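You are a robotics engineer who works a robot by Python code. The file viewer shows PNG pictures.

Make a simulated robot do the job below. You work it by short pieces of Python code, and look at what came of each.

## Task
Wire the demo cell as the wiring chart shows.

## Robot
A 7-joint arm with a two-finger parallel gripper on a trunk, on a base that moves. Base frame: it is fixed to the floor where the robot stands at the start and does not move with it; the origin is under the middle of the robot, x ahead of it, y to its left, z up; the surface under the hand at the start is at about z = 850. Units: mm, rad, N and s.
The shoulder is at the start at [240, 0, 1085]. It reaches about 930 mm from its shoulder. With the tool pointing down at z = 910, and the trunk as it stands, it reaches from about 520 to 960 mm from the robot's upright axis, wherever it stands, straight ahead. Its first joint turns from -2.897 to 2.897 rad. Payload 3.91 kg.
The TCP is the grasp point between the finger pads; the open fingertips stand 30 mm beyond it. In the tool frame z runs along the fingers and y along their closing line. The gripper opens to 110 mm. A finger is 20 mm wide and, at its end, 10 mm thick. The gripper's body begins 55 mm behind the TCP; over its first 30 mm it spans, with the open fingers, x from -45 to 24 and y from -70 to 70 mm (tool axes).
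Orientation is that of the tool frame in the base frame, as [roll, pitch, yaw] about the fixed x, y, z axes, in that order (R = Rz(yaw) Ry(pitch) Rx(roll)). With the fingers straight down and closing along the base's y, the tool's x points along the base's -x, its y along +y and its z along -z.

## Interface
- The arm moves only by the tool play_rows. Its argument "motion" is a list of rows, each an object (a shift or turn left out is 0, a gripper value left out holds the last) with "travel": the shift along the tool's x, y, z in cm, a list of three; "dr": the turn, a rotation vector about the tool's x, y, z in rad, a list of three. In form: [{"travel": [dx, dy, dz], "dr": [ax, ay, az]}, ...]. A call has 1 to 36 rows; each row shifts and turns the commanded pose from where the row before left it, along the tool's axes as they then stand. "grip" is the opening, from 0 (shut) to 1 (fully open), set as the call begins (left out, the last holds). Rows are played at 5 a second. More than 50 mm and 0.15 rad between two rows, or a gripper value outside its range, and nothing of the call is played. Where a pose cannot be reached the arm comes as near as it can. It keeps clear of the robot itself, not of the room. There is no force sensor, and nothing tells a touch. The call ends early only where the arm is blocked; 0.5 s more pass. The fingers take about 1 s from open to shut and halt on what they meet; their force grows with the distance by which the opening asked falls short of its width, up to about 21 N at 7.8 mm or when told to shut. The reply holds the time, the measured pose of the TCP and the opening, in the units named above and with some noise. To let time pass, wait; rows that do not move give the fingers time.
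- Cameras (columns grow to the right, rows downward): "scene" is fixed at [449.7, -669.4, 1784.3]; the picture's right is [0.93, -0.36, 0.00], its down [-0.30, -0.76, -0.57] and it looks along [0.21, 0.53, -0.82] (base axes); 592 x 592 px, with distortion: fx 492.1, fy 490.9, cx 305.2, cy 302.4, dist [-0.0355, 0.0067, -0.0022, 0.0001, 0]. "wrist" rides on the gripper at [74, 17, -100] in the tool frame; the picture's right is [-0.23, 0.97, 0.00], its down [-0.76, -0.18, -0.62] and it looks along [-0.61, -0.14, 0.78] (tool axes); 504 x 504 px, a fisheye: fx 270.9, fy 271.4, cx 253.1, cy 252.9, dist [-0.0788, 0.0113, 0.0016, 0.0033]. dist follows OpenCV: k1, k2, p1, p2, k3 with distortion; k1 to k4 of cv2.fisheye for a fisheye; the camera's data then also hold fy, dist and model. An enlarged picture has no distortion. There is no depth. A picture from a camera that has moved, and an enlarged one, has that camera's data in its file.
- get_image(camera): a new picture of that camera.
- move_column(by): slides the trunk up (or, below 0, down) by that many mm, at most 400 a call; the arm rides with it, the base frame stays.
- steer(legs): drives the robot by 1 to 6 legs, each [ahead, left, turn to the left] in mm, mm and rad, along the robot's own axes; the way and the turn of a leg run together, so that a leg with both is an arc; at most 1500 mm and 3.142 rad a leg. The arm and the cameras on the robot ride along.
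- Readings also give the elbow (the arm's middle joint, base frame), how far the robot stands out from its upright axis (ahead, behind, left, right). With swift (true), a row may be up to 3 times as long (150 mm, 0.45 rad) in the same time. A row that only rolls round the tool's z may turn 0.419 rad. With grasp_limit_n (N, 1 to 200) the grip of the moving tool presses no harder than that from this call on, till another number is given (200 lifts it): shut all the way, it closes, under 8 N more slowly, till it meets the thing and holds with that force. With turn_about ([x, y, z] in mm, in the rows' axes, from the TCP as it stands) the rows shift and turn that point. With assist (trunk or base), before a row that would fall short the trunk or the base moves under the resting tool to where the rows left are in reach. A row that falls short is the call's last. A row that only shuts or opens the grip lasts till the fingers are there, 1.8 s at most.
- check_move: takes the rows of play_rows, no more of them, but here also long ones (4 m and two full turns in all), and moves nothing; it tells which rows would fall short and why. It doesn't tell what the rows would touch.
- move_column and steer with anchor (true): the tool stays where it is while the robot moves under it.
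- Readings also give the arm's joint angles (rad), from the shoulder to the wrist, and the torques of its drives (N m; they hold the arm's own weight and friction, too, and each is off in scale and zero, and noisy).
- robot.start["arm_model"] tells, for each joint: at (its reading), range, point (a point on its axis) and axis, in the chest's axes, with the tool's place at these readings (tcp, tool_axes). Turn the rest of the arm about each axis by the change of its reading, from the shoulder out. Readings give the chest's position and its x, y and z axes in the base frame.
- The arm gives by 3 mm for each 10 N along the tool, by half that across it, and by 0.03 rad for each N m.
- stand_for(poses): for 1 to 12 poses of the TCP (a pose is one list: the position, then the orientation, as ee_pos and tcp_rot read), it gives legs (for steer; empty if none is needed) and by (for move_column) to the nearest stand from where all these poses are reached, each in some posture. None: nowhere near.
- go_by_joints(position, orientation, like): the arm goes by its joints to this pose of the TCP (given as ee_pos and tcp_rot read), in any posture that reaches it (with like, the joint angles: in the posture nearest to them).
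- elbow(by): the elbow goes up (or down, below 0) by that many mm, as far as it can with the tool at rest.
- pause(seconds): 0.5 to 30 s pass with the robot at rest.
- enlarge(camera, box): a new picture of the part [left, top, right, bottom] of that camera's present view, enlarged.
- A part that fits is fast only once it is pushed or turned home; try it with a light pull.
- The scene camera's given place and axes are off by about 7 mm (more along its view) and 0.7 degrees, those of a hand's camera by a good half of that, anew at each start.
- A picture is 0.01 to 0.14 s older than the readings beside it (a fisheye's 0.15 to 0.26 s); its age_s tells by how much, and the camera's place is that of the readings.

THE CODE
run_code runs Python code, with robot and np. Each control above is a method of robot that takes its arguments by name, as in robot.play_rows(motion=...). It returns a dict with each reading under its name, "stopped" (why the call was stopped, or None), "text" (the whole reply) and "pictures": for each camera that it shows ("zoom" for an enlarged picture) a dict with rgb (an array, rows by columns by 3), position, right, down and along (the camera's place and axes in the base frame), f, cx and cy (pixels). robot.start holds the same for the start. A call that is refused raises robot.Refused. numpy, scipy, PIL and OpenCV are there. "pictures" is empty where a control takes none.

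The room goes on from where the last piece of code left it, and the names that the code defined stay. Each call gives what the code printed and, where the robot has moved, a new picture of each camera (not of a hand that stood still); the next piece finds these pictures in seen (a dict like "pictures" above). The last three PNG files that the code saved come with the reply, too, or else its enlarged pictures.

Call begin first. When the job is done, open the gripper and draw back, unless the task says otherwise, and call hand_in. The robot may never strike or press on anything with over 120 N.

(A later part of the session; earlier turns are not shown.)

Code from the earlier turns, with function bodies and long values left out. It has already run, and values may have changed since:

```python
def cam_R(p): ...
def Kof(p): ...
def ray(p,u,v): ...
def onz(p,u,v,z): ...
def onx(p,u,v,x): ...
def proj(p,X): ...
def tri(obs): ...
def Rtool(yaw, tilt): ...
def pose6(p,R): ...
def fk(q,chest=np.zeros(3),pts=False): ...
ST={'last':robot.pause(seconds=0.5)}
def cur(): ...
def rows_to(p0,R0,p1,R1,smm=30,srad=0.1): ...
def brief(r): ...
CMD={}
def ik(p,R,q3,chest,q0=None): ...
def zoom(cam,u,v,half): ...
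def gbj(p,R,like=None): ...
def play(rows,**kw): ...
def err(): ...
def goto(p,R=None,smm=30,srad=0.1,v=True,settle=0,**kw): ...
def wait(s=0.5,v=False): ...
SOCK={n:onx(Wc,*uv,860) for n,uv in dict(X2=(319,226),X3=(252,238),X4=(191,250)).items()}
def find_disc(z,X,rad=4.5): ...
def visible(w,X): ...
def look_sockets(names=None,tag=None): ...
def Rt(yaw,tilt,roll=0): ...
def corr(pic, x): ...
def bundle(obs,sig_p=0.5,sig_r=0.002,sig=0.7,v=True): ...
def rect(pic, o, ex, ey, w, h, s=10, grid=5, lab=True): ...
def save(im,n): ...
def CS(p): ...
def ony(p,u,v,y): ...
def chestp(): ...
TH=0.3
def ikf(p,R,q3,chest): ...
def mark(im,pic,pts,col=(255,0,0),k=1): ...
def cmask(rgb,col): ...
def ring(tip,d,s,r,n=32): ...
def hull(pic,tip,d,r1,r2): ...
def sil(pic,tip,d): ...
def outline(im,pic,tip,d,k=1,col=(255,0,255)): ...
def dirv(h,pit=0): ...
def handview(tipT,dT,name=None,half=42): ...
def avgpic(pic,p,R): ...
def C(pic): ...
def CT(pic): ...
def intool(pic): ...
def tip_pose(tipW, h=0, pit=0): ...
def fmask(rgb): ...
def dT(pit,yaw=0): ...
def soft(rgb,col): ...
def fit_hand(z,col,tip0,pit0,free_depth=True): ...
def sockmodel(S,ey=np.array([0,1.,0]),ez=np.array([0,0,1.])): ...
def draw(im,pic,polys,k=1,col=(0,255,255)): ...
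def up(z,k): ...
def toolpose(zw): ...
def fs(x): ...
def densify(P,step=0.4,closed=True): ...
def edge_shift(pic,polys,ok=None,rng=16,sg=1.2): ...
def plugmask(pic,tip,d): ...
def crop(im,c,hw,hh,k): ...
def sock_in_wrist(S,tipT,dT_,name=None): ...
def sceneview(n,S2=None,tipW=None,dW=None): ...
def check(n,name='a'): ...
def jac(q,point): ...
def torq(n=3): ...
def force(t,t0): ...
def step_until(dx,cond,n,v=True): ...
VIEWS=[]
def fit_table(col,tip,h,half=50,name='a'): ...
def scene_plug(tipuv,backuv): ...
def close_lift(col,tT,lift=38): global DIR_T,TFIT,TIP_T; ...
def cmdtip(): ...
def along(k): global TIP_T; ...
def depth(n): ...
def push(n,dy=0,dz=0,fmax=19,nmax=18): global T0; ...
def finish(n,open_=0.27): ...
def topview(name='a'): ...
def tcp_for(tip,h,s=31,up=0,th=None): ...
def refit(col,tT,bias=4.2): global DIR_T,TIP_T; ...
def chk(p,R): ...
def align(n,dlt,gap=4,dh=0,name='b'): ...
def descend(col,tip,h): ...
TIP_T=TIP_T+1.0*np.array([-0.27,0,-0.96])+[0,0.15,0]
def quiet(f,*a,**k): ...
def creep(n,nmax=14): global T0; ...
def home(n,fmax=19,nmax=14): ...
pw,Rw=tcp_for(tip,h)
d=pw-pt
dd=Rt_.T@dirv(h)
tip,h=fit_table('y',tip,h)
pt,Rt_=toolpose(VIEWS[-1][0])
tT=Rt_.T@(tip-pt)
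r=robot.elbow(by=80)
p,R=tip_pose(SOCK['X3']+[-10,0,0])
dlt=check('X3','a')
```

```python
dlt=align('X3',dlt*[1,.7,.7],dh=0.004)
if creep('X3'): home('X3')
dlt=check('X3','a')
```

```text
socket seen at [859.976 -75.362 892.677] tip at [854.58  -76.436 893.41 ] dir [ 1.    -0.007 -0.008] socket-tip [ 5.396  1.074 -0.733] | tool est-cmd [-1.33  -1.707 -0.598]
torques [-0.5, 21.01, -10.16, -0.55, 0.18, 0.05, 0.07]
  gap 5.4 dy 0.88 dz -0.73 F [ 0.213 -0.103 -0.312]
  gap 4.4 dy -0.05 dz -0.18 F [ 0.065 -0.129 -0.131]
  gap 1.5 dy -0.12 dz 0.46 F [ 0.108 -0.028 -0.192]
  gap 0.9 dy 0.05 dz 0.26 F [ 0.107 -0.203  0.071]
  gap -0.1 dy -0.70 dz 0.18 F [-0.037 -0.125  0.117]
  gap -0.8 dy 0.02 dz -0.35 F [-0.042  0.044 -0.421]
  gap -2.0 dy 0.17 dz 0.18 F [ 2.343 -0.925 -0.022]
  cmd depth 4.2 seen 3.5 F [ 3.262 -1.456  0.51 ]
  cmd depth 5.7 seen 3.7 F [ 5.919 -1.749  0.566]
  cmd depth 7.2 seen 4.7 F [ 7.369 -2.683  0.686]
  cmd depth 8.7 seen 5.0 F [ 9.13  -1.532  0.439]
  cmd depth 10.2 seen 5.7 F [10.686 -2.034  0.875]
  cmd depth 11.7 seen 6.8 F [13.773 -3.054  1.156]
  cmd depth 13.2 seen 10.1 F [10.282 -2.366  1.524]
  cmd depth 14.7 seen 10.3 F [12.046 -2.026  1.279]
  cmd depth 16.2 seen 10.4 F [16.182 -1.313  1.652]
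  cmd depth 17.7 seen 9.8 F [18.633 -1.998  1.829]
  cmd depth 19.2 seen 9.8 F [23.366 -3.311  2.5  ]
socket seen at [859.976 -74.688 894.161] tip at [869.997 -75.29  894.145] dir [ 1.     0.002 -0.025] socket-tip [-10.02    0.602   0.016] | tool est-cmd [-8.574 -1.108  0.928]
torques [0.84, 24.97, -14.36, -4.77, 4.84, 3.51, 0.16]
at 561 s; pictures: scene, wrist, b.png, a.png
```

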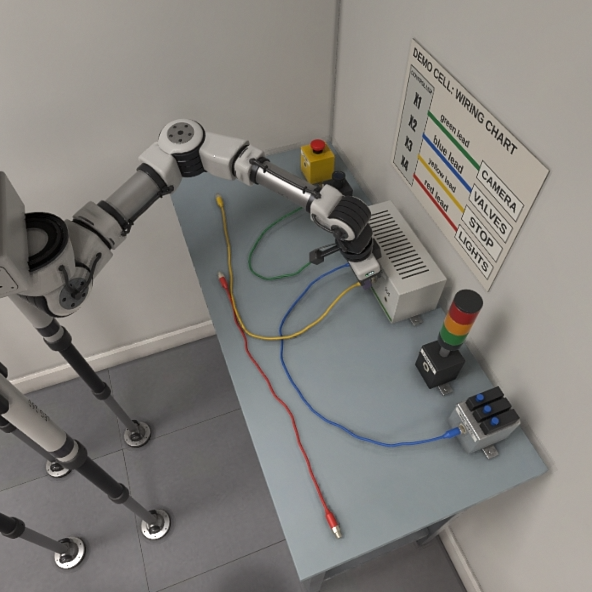

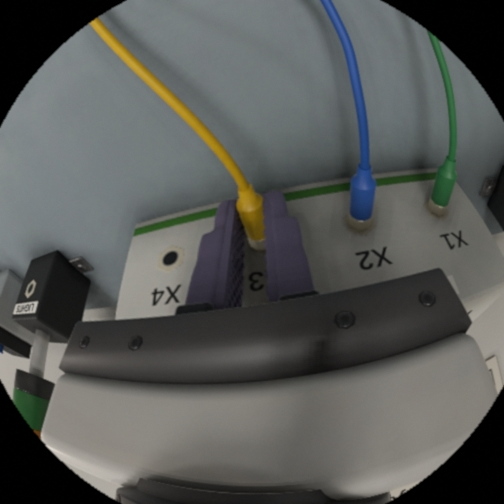

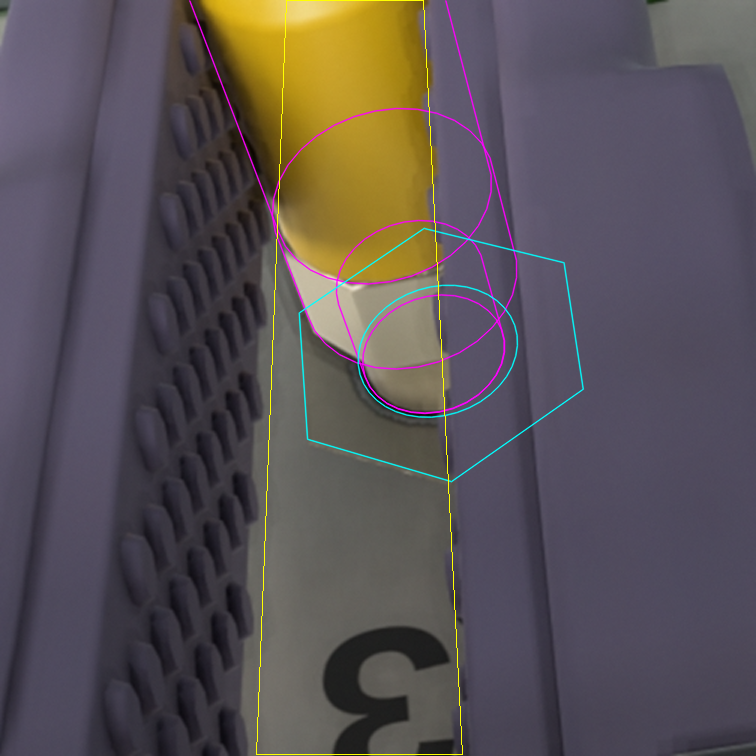

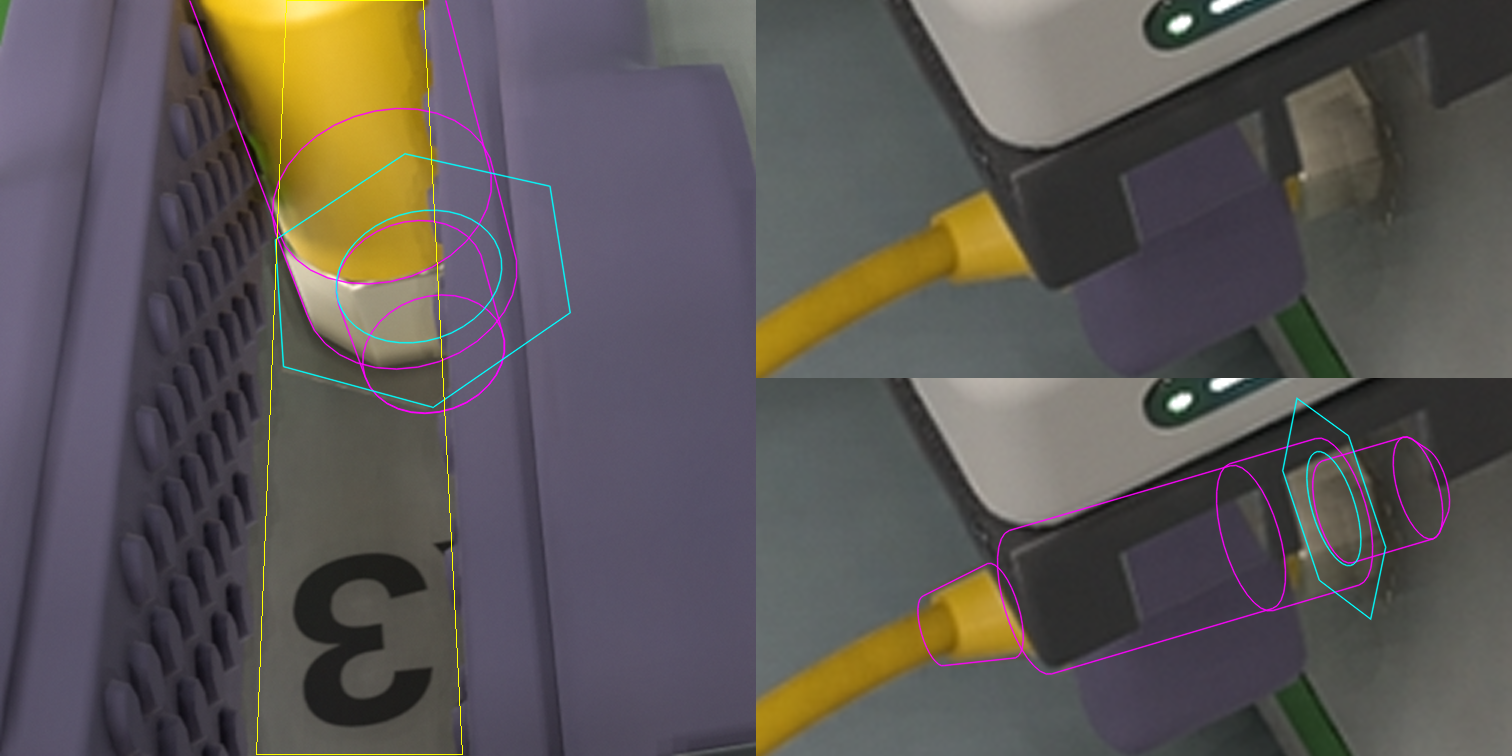

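```python
finish('X3')
goto([740,100,1020],Rtool(0,TH),grip=0.5)
SOCK['STO']=np.array([860,354.5,894.3]); L=[]
for p,R in [([760,330,970],Rtool(0.1,0.35)),([790,352,945],Rtool(0,TH)),([780,340,935],Rtool(0.05,0.4))]:
    goto(p,R); wait(1); w=C(robot.get_image(camera='wrist')['pictures']['wrist']); z=C(zoom('wrist',*proj(w,SOCK['STO'])[0],42))
    s=edge_shift(z,sockmodel(SOCK['STO']),None,24); uv=proj(z,SOCK['STO'])[0]+s; L.append((z,*uv)); print(onx(z,*uv,860))
print(tri(L)); save(draw(up(z,1.5),z,sockmodel(onx(z,*uv,860)),1.5),'c')
```

```text
pull: F [-6.367 -1.198  0.004] depth 10.2
press: F [17.852 -1.675  1.937] depth 10.5
t=584.9 pos=[789.7, -76.3, 970.1] rot=[3.139, 0.287, 3.14] w=43.5 q=[-0.757, 1.843, 1.58, 1.789, -1.583, -1.361, -1.056] elbow=[515.6, 212.9, 1180.0] stopped=None err [-1.724 -2.485  0.397] [ 0.002 -0.002 -0.005]
t=587.7 pos=[741.5, 98.9, 1020.5] rot=[3.135, 0.301, 3.131] w=54.5 q=[-1.225, 1.848, 1.414, 1.925, -1.681, -1.395, -0.733] elbow=[385.7, 313.5, 1189.9] stopped=None err [ 1.5 -1.1  0.5] [ 0.006 -0.001 -0.009]
t=589.6 pos=[760.1, 329.8, 972.4] rot=[-3.141, 0.345, -3.053] w=54.5 q=[-1.408, 1.709, 1.501, 1.559, -1.621, -1.307, -0.258] elbow=[335.8, 345.4, 1133.9] stopped=None err [ 0.1 -0.2  2.4] [-0.001  0.005 -0.012]
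[860.    354.502 893.426]
t=591.5 pos=[791.2, 349.4, 946.8] rot=[3.138, 0.3, 3.137] w=54.5 q=[-1.299, 1.663, 1.524, 1.353, -1.63, -1.337, -0.054] elbow=[368.0, 336.5, 1117.1] stopped=None err [ 1.2 -2.6  1.8] [ 0.003 -0.    -0.004]
[860.    354.823 894.286]
t=593.4 pos=[783.1, 338.1, 937.8] rot=[3.14, 0.397, -3.096] w=54.5 q=[-1.381, 1.639, 1.538, 1.508, -1.564, -1.218, -0.187] elbow=[344.5, 345.0, 1110.6] stopped=None err [ 3.1 -1.9  2.8] [ 0.001  0.003 -0.004]
[860.    355.006 894.333]
(array([859.81 , 354.763, 894.15 ]), [0.5640763260528354, 0.23160947053123923, 0.3498536213479156])
at 594 s; pictures: scene, wrist, a.png, b.png, c.png
```

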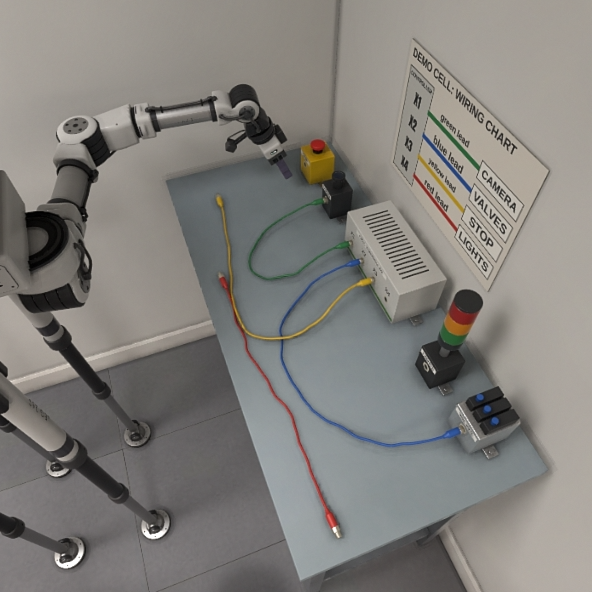

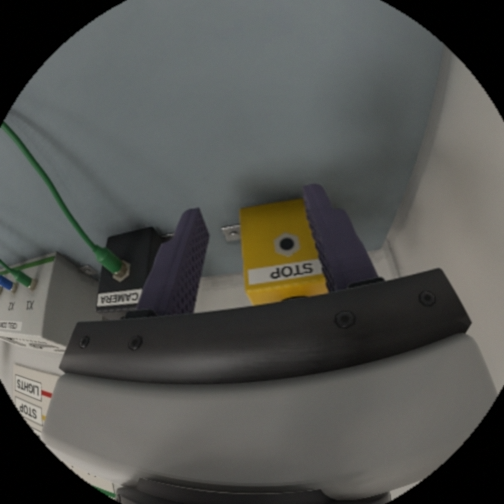

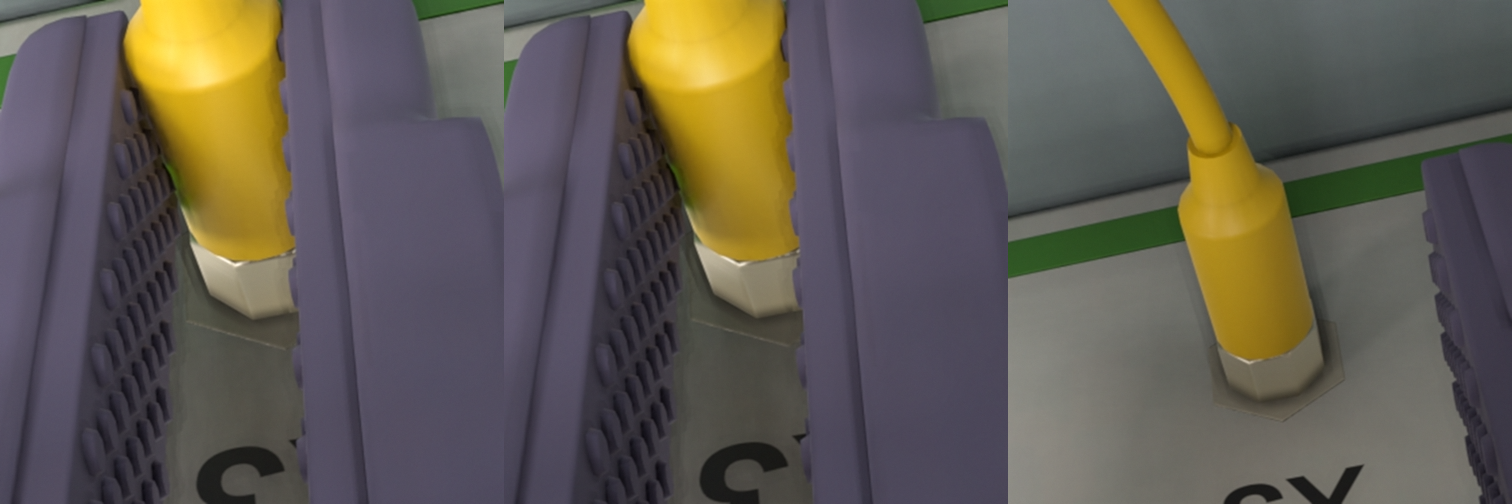

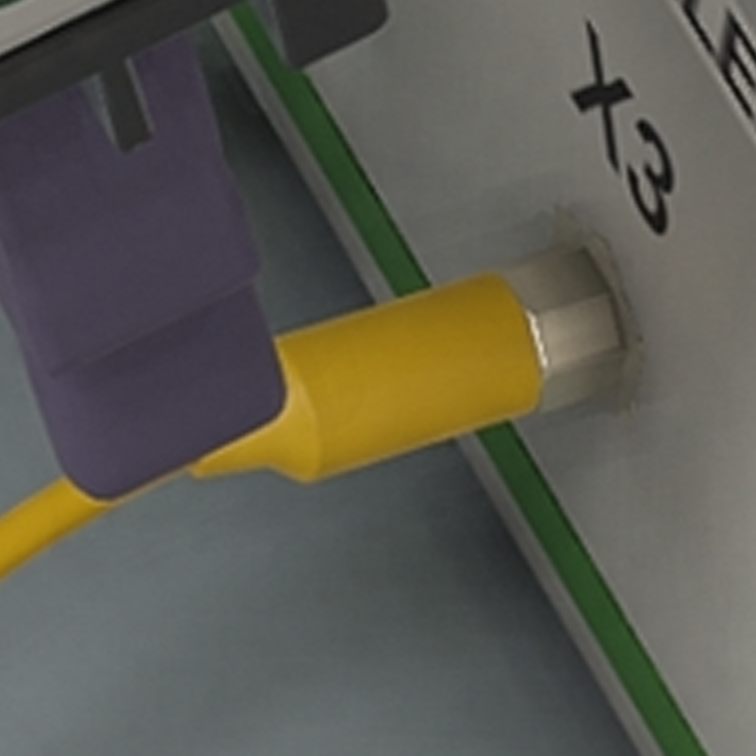

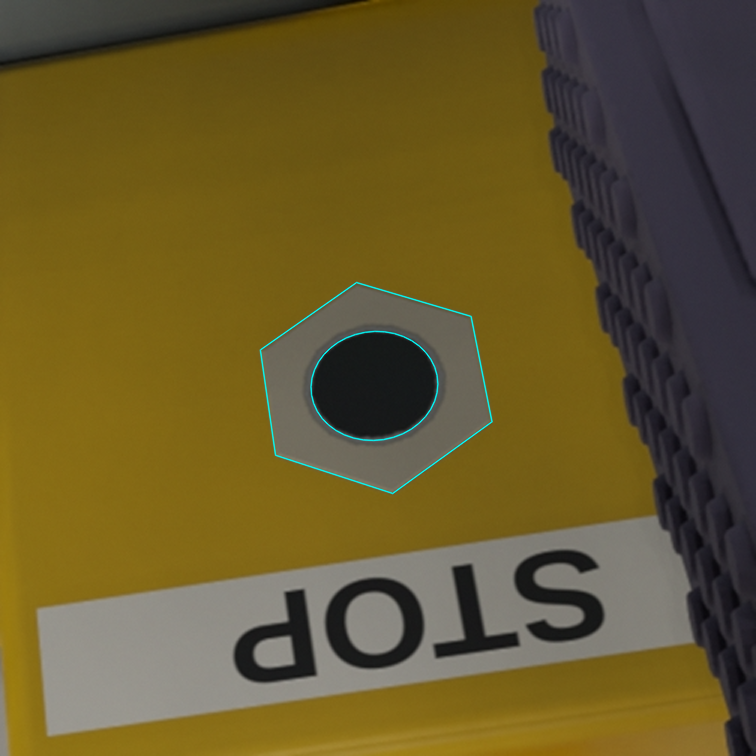

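```python
SOCK['STO']=np.array([859.9,354.8,894.2])
tip,h=scene_plug((216.5,196),(222,209))
goto([700,320,980],Rtool(0.6,TH),grip=0.33)
p,R=tcp_for(tip,h,up=60); goto(p,R); tip,h=fit_table('y',tip,h)
p,R=tcp_for(tip,h,up=35); goto(p,R); tip,h=fit_table('y',tip,h)
tip,h,tT,dd=descend('y',tip,h)
close_lift('y',tT,lift=40)
```

```text
rough tip [605.732 358.111 856.5  ] h 1.5780710292730527
t=596.1 pos=[703.0, 321.2, 981.6] rot=[3.136, 0.303, -2.552] w=36.3 q=[-1.511, 1.803, 1.52, 1.772, -1.574, -1.379, -0.876] elbow=[295.3, 345.4, 1165.7] stopped=None err [3.  1.2 1.6] [ 0.006  0.001 -0.009]
t=598.5 pos=[605.6, 318.9, 944.5] rot=[3.141, 0.309, -1.573] w=36.3 q=[-1.62, 1.864, 1.614, 1.993, -1.534, -1.524, -1.946] elbow=[257.7, 347.2, 1188.8] stopped=None err [ 0.586 -0.379  2.7  ] [ 0.009  0.001 -0.009]
tip [610.094 367.341 856.5  ] heading 1.527 score -504
t=600.0 pos=[609.3, 326.8, 920.3] rot=[-3.141, 0.309, -1.621] w=36.3 q=[-1.616, 1.822, 1.658, 1.983, -1.475, -1.489, -1.895] elbow=[258.5, 351.1, 1171.8] stopped=None err [ 1.921 -1.797  3.5  ] [ 0.009 -0.001 -0.006]
tip [610.569 367.277 856.5  ] heading 1.526 score -549
tip [610.086 367.193 856.5  ] heading 1.527 score -537
offset [ 0.98  -0.964  2.216]
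t=603.9 pos=[608.8, 328.4, 884.8] rot=[-3.141, 0.309, -1.621] w=36.3 q=[-1.602, 1.778, 1.726, 1.983, -1.408, -1.449, -1.922] elbow=[264.1, 356.8, 1154.6] stopped=None err [ 2.096 -0.722  3.752] [ 0.009 -0.001 -0.007]
tip [609.764 368.644 856.5  ] heading 1.525 score -522
 off [-1.007  1.678 -3.595] s31 in tool [-0.219  0.128 30.402] [-0.953  0.006  0.304] tq [-0.53, 18.81, -9.55, -0.44, 0.26, -0.25, 0.02]
tip [610.784 368.762 856.5  ] heading 1.525 score -531
 off [-0.6   -0.903 -1.383] s31 in tool [ 1.542 -0.429 27.516] [-0.953  0.006  0.304] tq [-0.47, 18.95, -9.64, -0.49, 0.26, -0.25, 0.01]
tip [609.999 368.054 856.5  ] heading 1.527 score -532
 off [ 0.747 -0.781 -0.361] s31 in tool [ 1.091 -1.734 26.6  ] [-0.952  0.007  0.306] tq [0.07, 18.45, -9.24, -0.07, 0.04, -0.05, 0.08]
t=609.8 pos=[607.7, 329.8, 882.4] rot=[-3.141, 0.311, -1.621] w=12.3 q=[-1.607, 1.775, 1.73, 1.984, -1.4, -1.445, -1.918] elbow=[260.7, 357.5, 1151.8] stopped=None err [2.363 0.02  3.802] [ 0.011 -0.001 -0.007]
t=611.2 pos=[607.4, 329.6, 921.3] rot=[-3.141, 0.309, -1.621] w=12.3 q=[-1.621, 1.827, 1.658, 1.983, -1.478, -1.484, -1.89] elbow=[258.0, 352.1, 1170.3] stopped=None err [ 2.063 -0.18   2.702] [ 0.009 -0.001 -0.007]
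in hand: s31 [-0.798 -0.864 29.423] pitch 0.294 tip [-30.472  -0.864  38.393] -457.4
table/prior tip [-28.425  -1.     36.074] its offset along the ray from the size fit 3.06 across [ 0.226 -0.436  0.115]
TIP_T [-28.378  -0.519  35.594] [-0.956  0.     0.292]
at 612 s; pictures: scene, wrist, a.png, b.png
```

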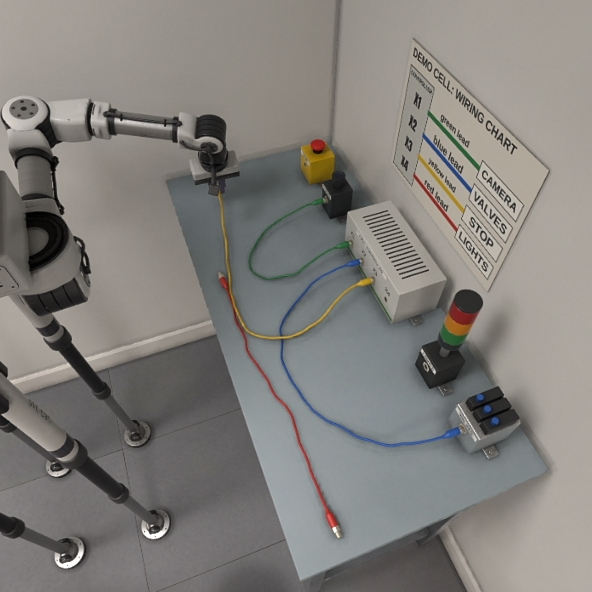

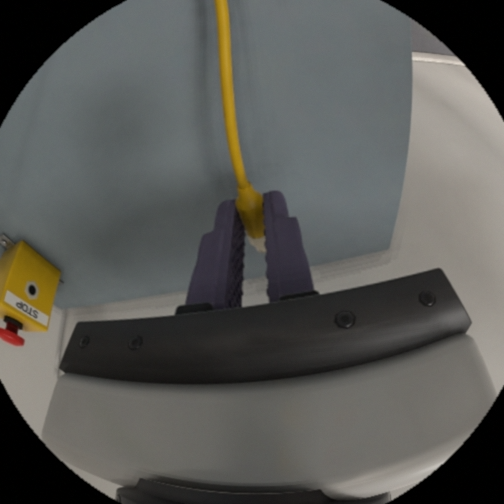

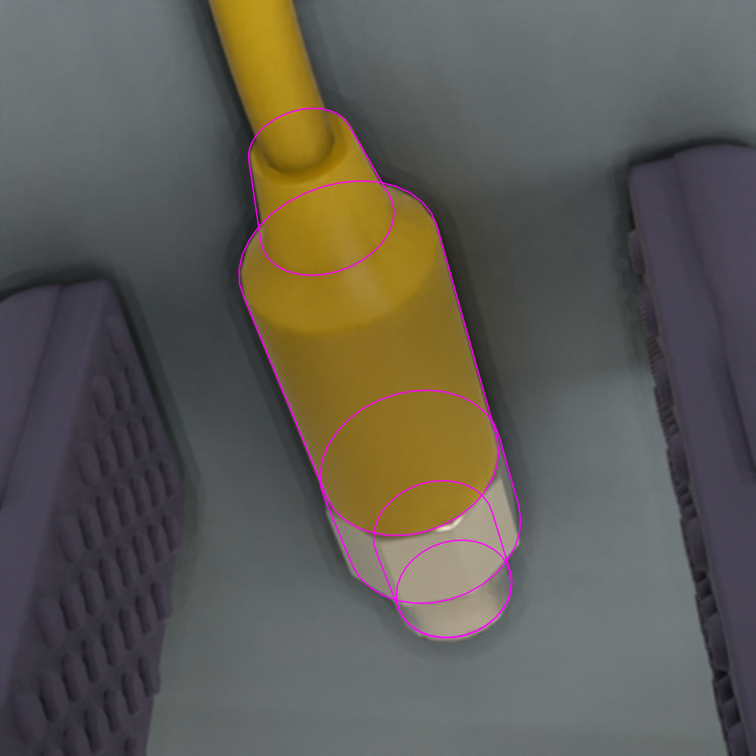

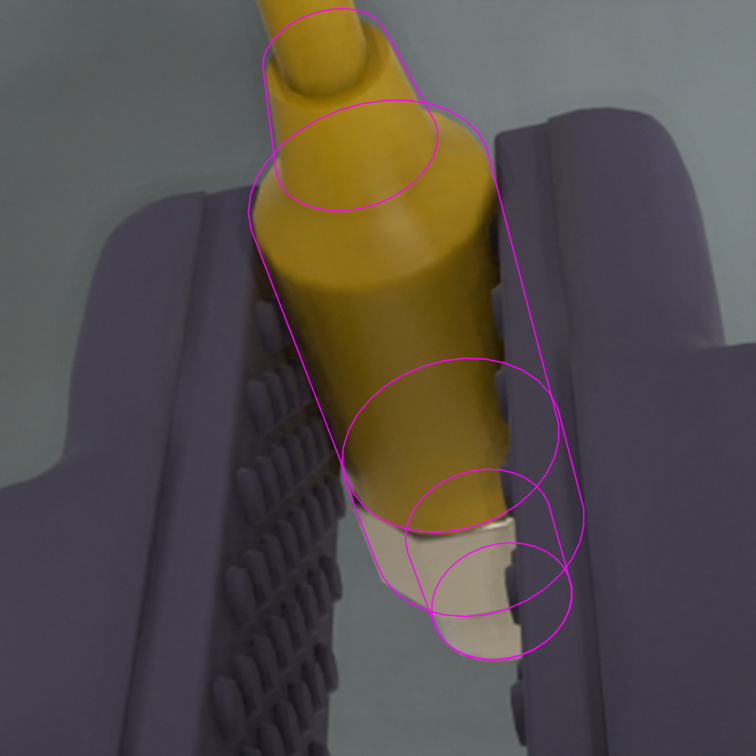

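```python
goto([650,335,1000],Rtool(1.2,TH),smm=12,srad=0.07)
goto([765,350,1000],Rtool(0.3,TH),smm=12,srad=0.07)
p,R=tip_pose(SOCK['STO']+[-36,0,45]); goto(p,R,smm=10,srad=0.06)
p,R=tip_pose(SOCK['STO']+[-28,0,0]); goto(p,R,smm=10); wait(0.5)
refit('y',tT*[1,0,1]+[0,-1,0],bias=3.2)
p,R=tip_pose(SOCK['STO']+[-12,0,0]); goto(p,R,smm=5); wait(1,True); dlt=check('STO','a')
```

```text
t=614.0 pos=[652.2, 334.2, 1002.8] rot=[3.138, 0.306, -1.946] w=12.3 q=[-1.571, 1.892, 1.522, 1.841, -1.588, -1.504, -1.484] elbow=[276.7, 340.8, 1200.0] stopped=None err [ 2.2 -0.8  2.8] [ 0.007  0.001 -0.003]
t=617.1 pos=[767.8, 347.3, 1003.0] rot=[3.138, 0.3, -2.849] w=12.3 q=[-1.351, 1.752, 1.482, 1.452, -1.618, -1.407, -0.415] elbow=[353.8, 334.5, 1152.3] stopped=None err [ 2.8 -2.7  3. ] [ 0.003  0.001 -0.006]
t=618.7 pos=[790.4, 354.1, 966.7] rot=[3.139, 0.295, 3.136] w=12.3 q=[-1.295, 1.682, 1.497, 1.33, -1.649, -1.374, -0.035] elbow=[368.6, 334.7, 1126.3] stopped=None err [ 4.046 -1.219  1.761] [ 0.002  0.002 -0.005]
t=620.2 pos=[797.9, 355.2, 922.2] rot=[3.138, 0.297, 3.135] w=12.3 q=[-1.278, 1.632, 1.552, 1.318, -1.611, -1.309, -0.035] elbow=[376.4, 333.0, 1104.6] stopped=None err [ 3.546 -0.119  2.261] [ 0.003 -0.    -0.006]
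in hand: s31 [-0.236 -0.89  28.384] pitch 0.305 tip [-29.805  -0.89   37.693] -455.6
table/prior tip [-28.425  -1.     36.074] its offset along the ray from the size fit 2.10 across [ 0.129 -0.318  0.056]
TIP_T [-28.291  -0.638  35.667] [-0.955  0.     0.298]
t=622.0 pos=[812.6, 355.2, 921.1] rot=[3.139, 0.294, 3.135] w=12.3 q=[-1.23, 1.625, 1.546, 1.251, -1.607, -1.316, -0.016] elbow=[393.5, 328.2, 1104.2] stopped=None err [ 2.332 -0.238  1.281] [ 0.003  0.008 -0.006]
t=623.0 pos=[812.8, 353.1, 921.7] rot=[3.137, 0.294, 3.135] w=12.3 q=[-1.232, 1.625, 1.546, 1.255, -1.607, -1.316, -0.019] elbow=[393.5, 328.2, 1104.2] stopped=None err [ 2.532 -2.338  1.881] [ 0.004  0.008 -0.005]
socket seen at [859.9   354.416 894.588] tip at [850.163 352.774 896.369] dir [ 1.    -0.006 -0.008] socket-tip [ 9.737  1.642 -1.78 ] | tool est-cmd [ 2.463 -1.887  2.455]
torques [-0.37, 24.97, -9.65, 0.08, -0.13, 0.22, 0.04]
at 623 s; pictures: scene, wrist, b.png, a.png
```

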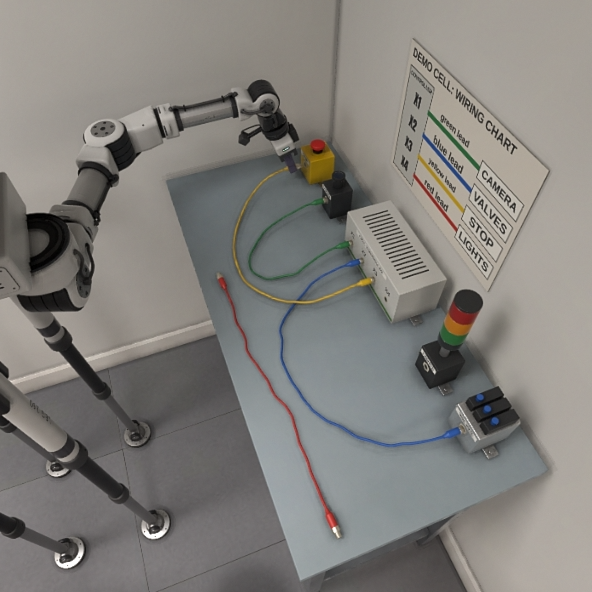

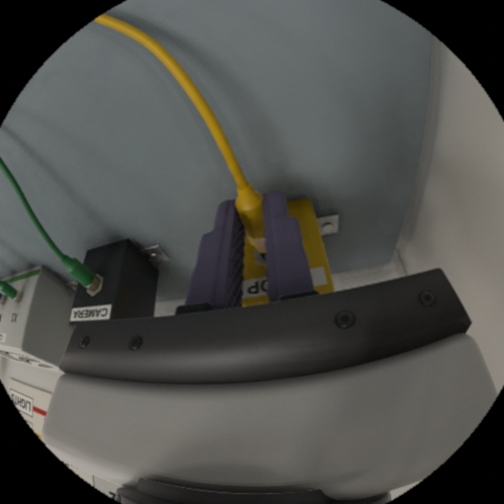

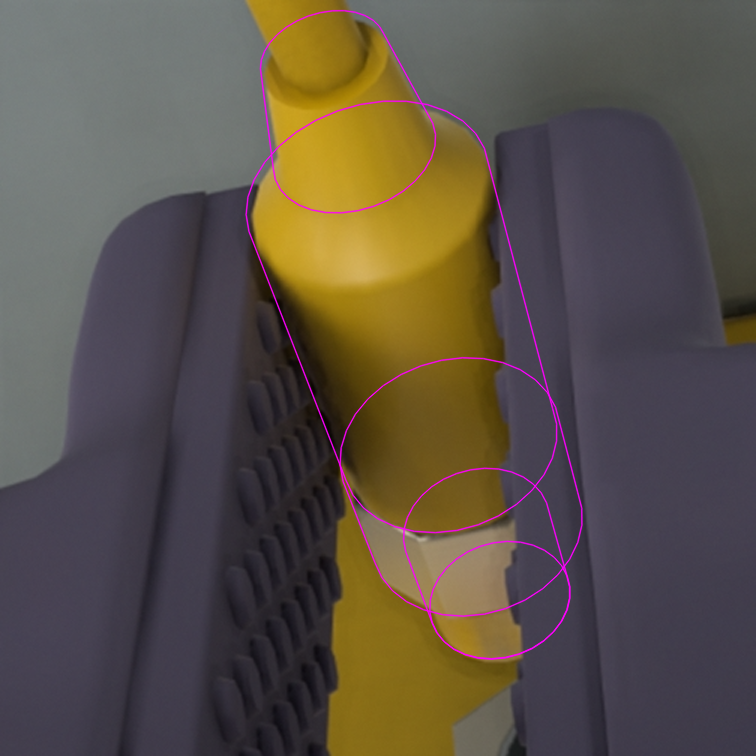

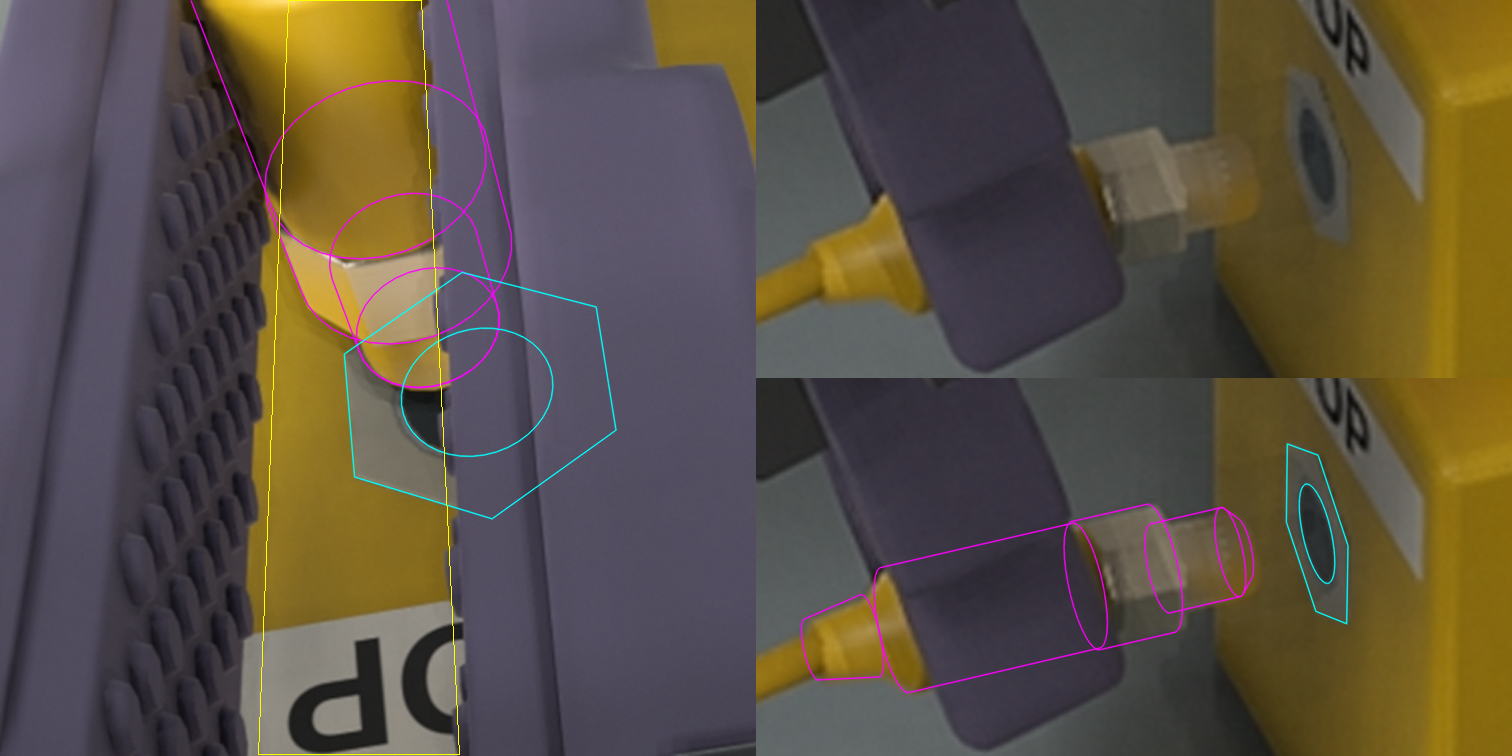

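```python
along(-0.7); TIP_T=TIP_T+[0,0.15,0]
dlt=quiet(check,'STO','b'); print(dlt)
dlt=align('STO',dlt*[1,.7,.8],gap=4.5,dh=0.004)
if creep('STO'): home('STO')
dlt=check('STO','a'); z=zoom('scene',305,155,49); save(z['rgb'],'c')
```

```text
[ 9.175  1.591 -1.288]
socket seen at [859.9   354.694 895.27 ] tip at [856.726 354.15  895.825] dir [ 1.    -0.006 -0.008] socket-tip [ 3.174  0.543 -0.555] | tool est-cmd [ 3.791 -1.524  3.355]
torques [-0.53, 25.18, -9.64, 0.24, -0.15, 0.25, 0.08]
  gap 3.2 dy 0.33 dz -0.55 F [ 0.031  0.066 -0.038]
  gap 2.5 dy 0.62 dz -0.60 F [-0.002 -0.004 -0.061]
  gap 1.7 dy 0.00 dz -0.86 F [-0.103 -0.063  0.182]
  gap -0.4 dy 0.57 dz 1.18 F [-0.009  0.17   0.001]
  gap 0.5 dy -0.57 dz -0.81 F [0.063 0.106 0.096]
  gap -0.9 dy -0.17 dz 0.33 F [ 0.331 -0.084 -0.963]
  gap -1.4 dy -0.16 dz 0.36 F [ 1.182 -0.958  0.118]
  gap -1.8 dy -0.16 dz 0.35 F [ 1.646 -1.232  0.552]
  cmd depth 0.8 seen 2.9 F [ 2.902 -1.749  0.591]
  cmd depth 2.3 seen 3.6 F [ 3.806 -1.882  2.204]
  cmd depth 3.8 seen 4.8 F [ 4.163 -1.369  0.646]
  cmd depth 5.3 seen 4.3 F [7.208 0.132 0.955]
  cmd depth 6.8 seen 6.1 F [9.439 0.557 1.005]
  cmd depth 8.3 seen 6.8 F [10.814  0.489  1.198]
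  cmd depth 9.8 seen 8.9 F [ 8.077 -0.377  1.516]
  cmd depth 11.3 seen 10.7 F [ 8.644 -0.412  2.601]
  cmd depth 12.8 seen 10.6 F [11.784 -0.088  3.502]
  cmd depth 14.3 seen 10.7 F [13.938  1.882  1.406]
  cmd depth 15.8 seen 10.4 F [17.892  2.293  2.453]
  cmd depth 17.3 seen 10.5 F [19.92   2.264  2.785]
socket seen at [859.9   354.888 894.901] tip at [870.032 354.004 894.001] dir [ 1.    -0.004 -0.026] socket-tip [-10.132   0.884   0.9  ] | tool est-cmd [-6.503 -2.088  2.575]
torques [5.08, 28.6, -14.29, 0.34, 0.33, 4.92, 0.07]
at 662 s; pictures: scene, wrist, b.png, a.png, c.png
```

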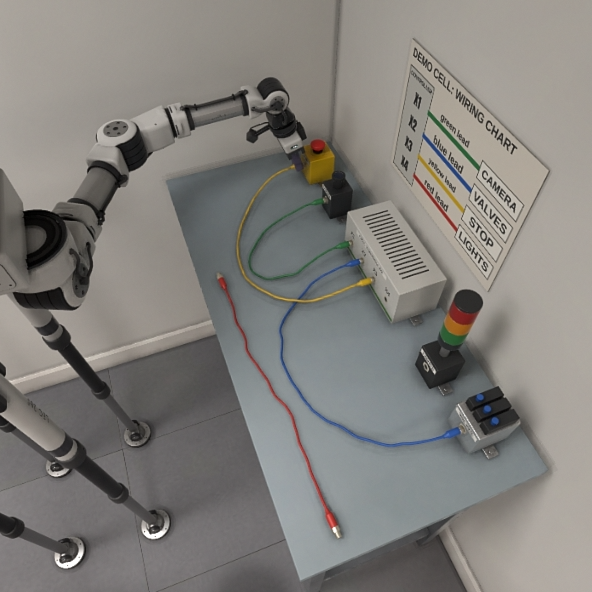

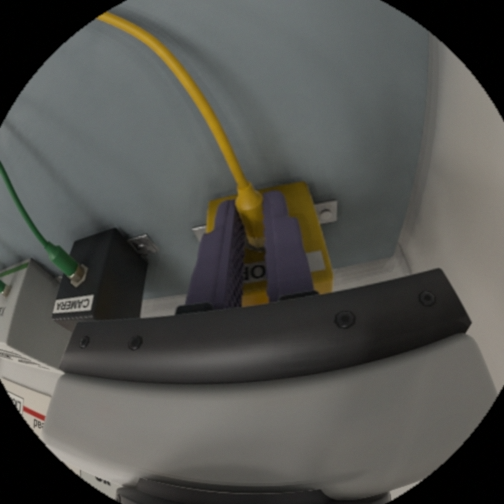

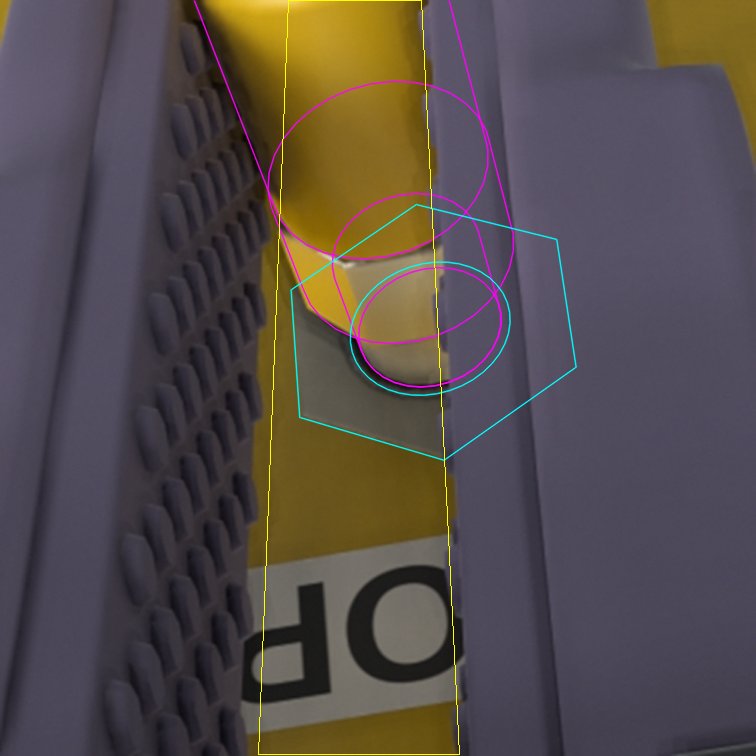

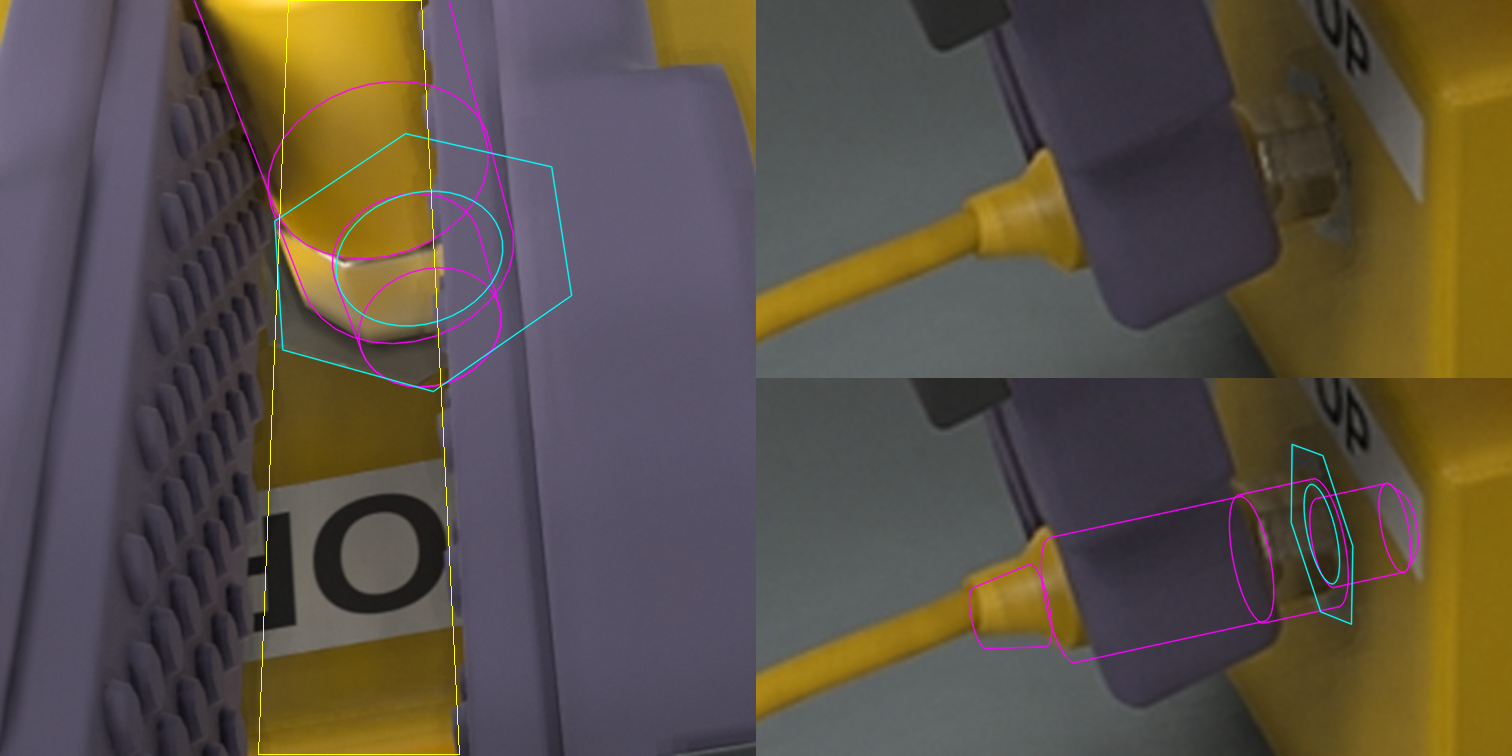

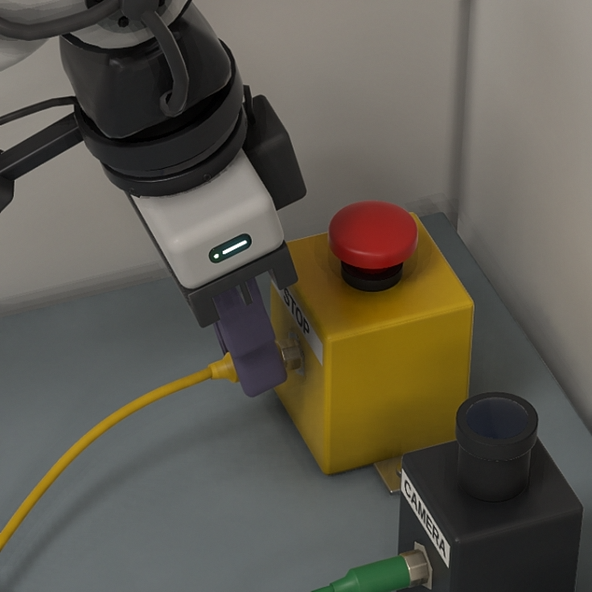

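```python
finish('STO')
goto([700,250,1010],Rtool(0.6,TH),grip=0.33)
tip,h=scene_plug((219,273),(225,288))
goto([620,150,980],Rtool(1.4,TH))
p,R=tcp_for(tip,h,up=45); chk(p,R); p2,R2=tcp_for(tip,h); chk(p2,R2)
for q3 in (1.6,1.7,1.8): print(ikf(p2,R2,q3,chestp()))
```

```text
pull: F [-9.289 -4.165  2.63 ] depth 10.8
press: F [17.084  2.225  4.543] depth 11.2
t=689.5 pos=[791.8, 354.7, 972.4] rot=[3.136, 0.301, 3.137] w=43.7 q=[-1.292, 1.656, 1.475, 1.33, -1.613, -1.386, -0.044] elbow=[374.6, 335.8, 1123.1] stopped=None err [ 1.459 -1.981  3.945] [ 0.005  0.002 -0.007]
t=692.0 pos=[701.5, 247.6, 1014.2] rot=[3.133, 0.308, -2.557] w=36.7 q=[-1.456, 1.822, 1.421, 1.892, -1.585, -1.484, -1.056] elbow=[312.5, 338.8, 1179.0] stopped=None err [ 1.5 -2.4  4.2] [ 0.011 -0.002 -0.013]
rough tip [540.79   97.363 856.5  ] h 1.5922345450783724
t=694.1 pos=[620.7, 149.5, 982.2] rot=[3.14, 0.309, -1.748] w=36.7 q=[-1.382, 1.927, 1.475, 2.196, -1.669, -1.625, -2.211] elbow=[336.2, 321.7, 1214.4] stopped=None err [ 0.7 -0.5  2.2] [ 0.009 -0.    -0.006]
every row is in reach
every row is in reach
(array([-1.227,  1.6  ,  1.6  ,  2.476, -1.475, -1.816, -2.831]), np.float64(1.3443407733990982e-15), np.float64(0.0899070358666747), array([ 394.298,  327.845, 1092.498]))
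(array([-1.205,  1.875,  1.7  ,  2.476, -1.573, -1.54 , -2.844]), np.float64(3.9502724625630006e-11), np.float64(0.08990925865425092), array([ 395.831,  310.361, 1186.732]))
(array([-1.16 ,  2.106,  1.8  ,  2.476, -1.656, -1.306, -2.834]), np.float64(7.091286429286984e-11), np.float64(0.05867631159699771), array([ 396.802,  274.793, 1259.691]))
at 694 s; pictures: scene, wrist, a.png, b.png
```

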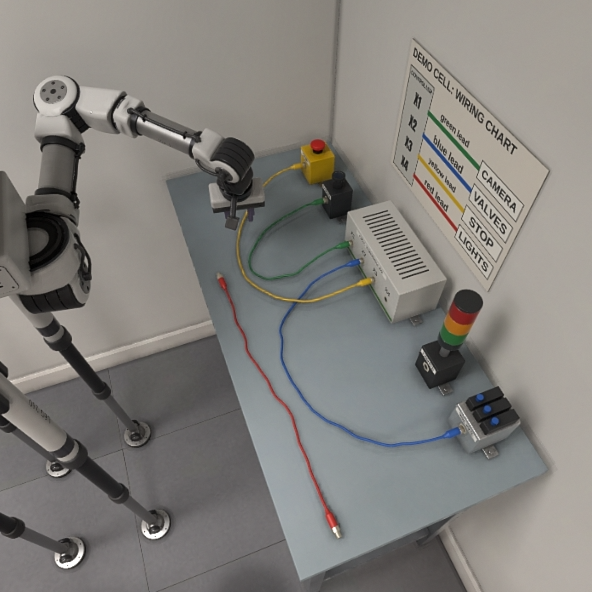

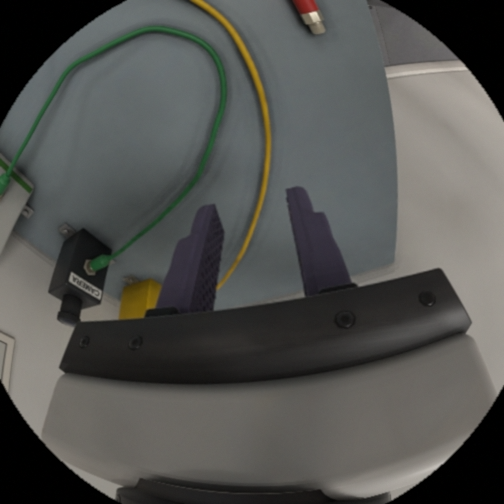

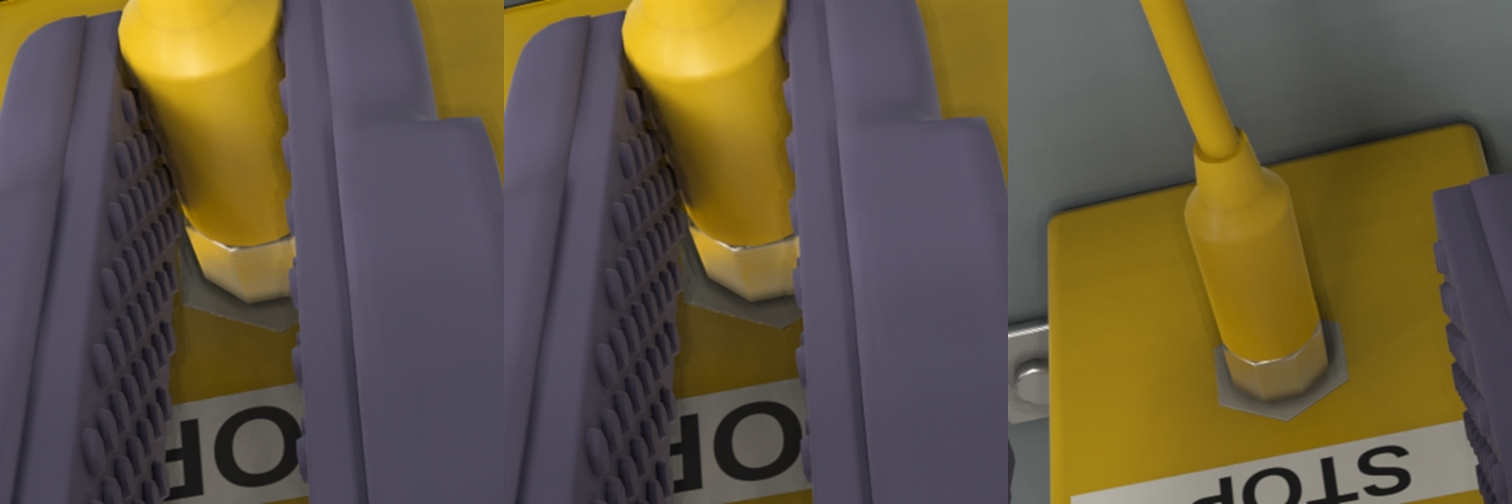

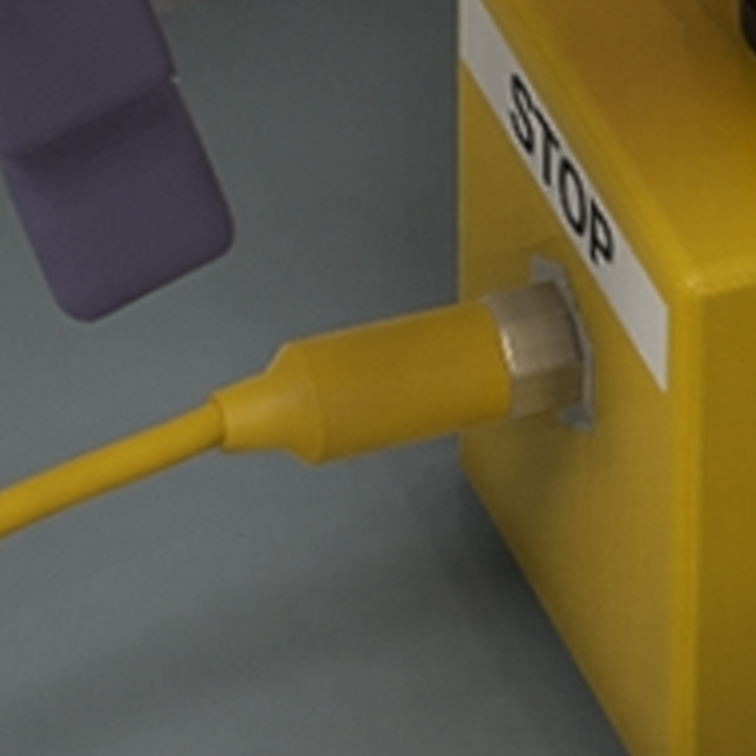

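```python
p,R=tcp_for(tip,h,up=45); goto(p,R,smm=15); tip,h=fit_table('r',tip,h)
print(ST['last']['joint angles'])
if ST['last']['joint angles'][6]>-2.95:
    tip,h,tT,dd=descend('r',tip,h)
    close_lift('r',tT,lift=40)
```

```text
t=696.4 pos=[542.3, 59.5, 928.8] rot=[-3.139, 0.304, -1.559] w=36.7 q=[-1.251, 1.93, 1.55, 2.466, -1.707, -1.588, -2.782] elbow=[378.6, 308.5, 1213.5] stopped=None err [1.677 0.975 2.   ] [ 0.004 -0.002 -0.01 ]
tip [539.691 100.035 856.5  ] heading 1.627 score -537
[-1.251, 1.93, 1.55, 2.466, -1.707, -1.588, -2.782]
tip [538.154  98.941 856.5  ] heading 1.631 score -534
offset [-1.415  0.533  1.765]
t=700.4 pos=[539.6, 61.5, 883.6] rot=[3.14, 0.304, -1.522] w=36.7 q=[-1.206, 1.88, 1.707, 2.471, -1.578, -1.539, -2.864] elbow=[396.4, 310.4, 1189.3] stopped=None err [-0.89   1.748  2.236] [ 0.004  0.002 -0.011]
tip [538.546  99.8   856.5  ] heading 1.629 score -499
 off [ 1.232  0.466 -1.946] s31 in tool [ 0.309 -2.226 28.46 ] [-0.954  0.009  0.3  ] tq [-0.61, 14.81, -7.2, -0.25, -0.09, -0.43, 0.04]
tip [538.944  98.269 856.5  ] heading 1.630 score -504
 off [-0.123 -0.918 -0.27 ] s31 in tool [ 1.044 -0.813 26.469] [-0.954  0.01   0.299] tq [-0.33, 15.08, -6.75, -0.33, -0.1, -0.4, 0.02]
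t=704.9 pos=[540.9, 60.7, 881.7] rot=[3.14, 0.304, -1.522] w=12.5 q=[-1.206, 1.878, 1.71, 2.468, -1.574, -1.538, -2.861] elbow=[393.2, 311.0, 1191.0] stopped=None err [-0.637  0.552  1.611] [ 0.004  0.002 -0.011]
t=706.3 pos=[541.6, 60.3, 922.9] rot=[3.14, 0.304, -1.522] w=12.5 q=[-1.243, 1.918, 1.581, 2.463, -1.689, -1.585, -2.82] elbow=[381.8, 308.9, 1210.8] stopped=None err [0.063 0.152 2.811] [ 0.004  0.002 -0.011]
in hand: s31 [-2.109 -1.001 31.123] pitch 0.294 tip [-31.78   -1.001  40.103] -431.6
table/prior tip [-28.533  -1.     35.746] its offset along the ray from the size fit 5.41 across [ 0.022 -0.528 -0.048]
TIP_T [-28.843  -0.519  36.18 ] [-0.956  0.     0.293]
at 707 s; pictures: scene, wrist, a.png, b.png
```

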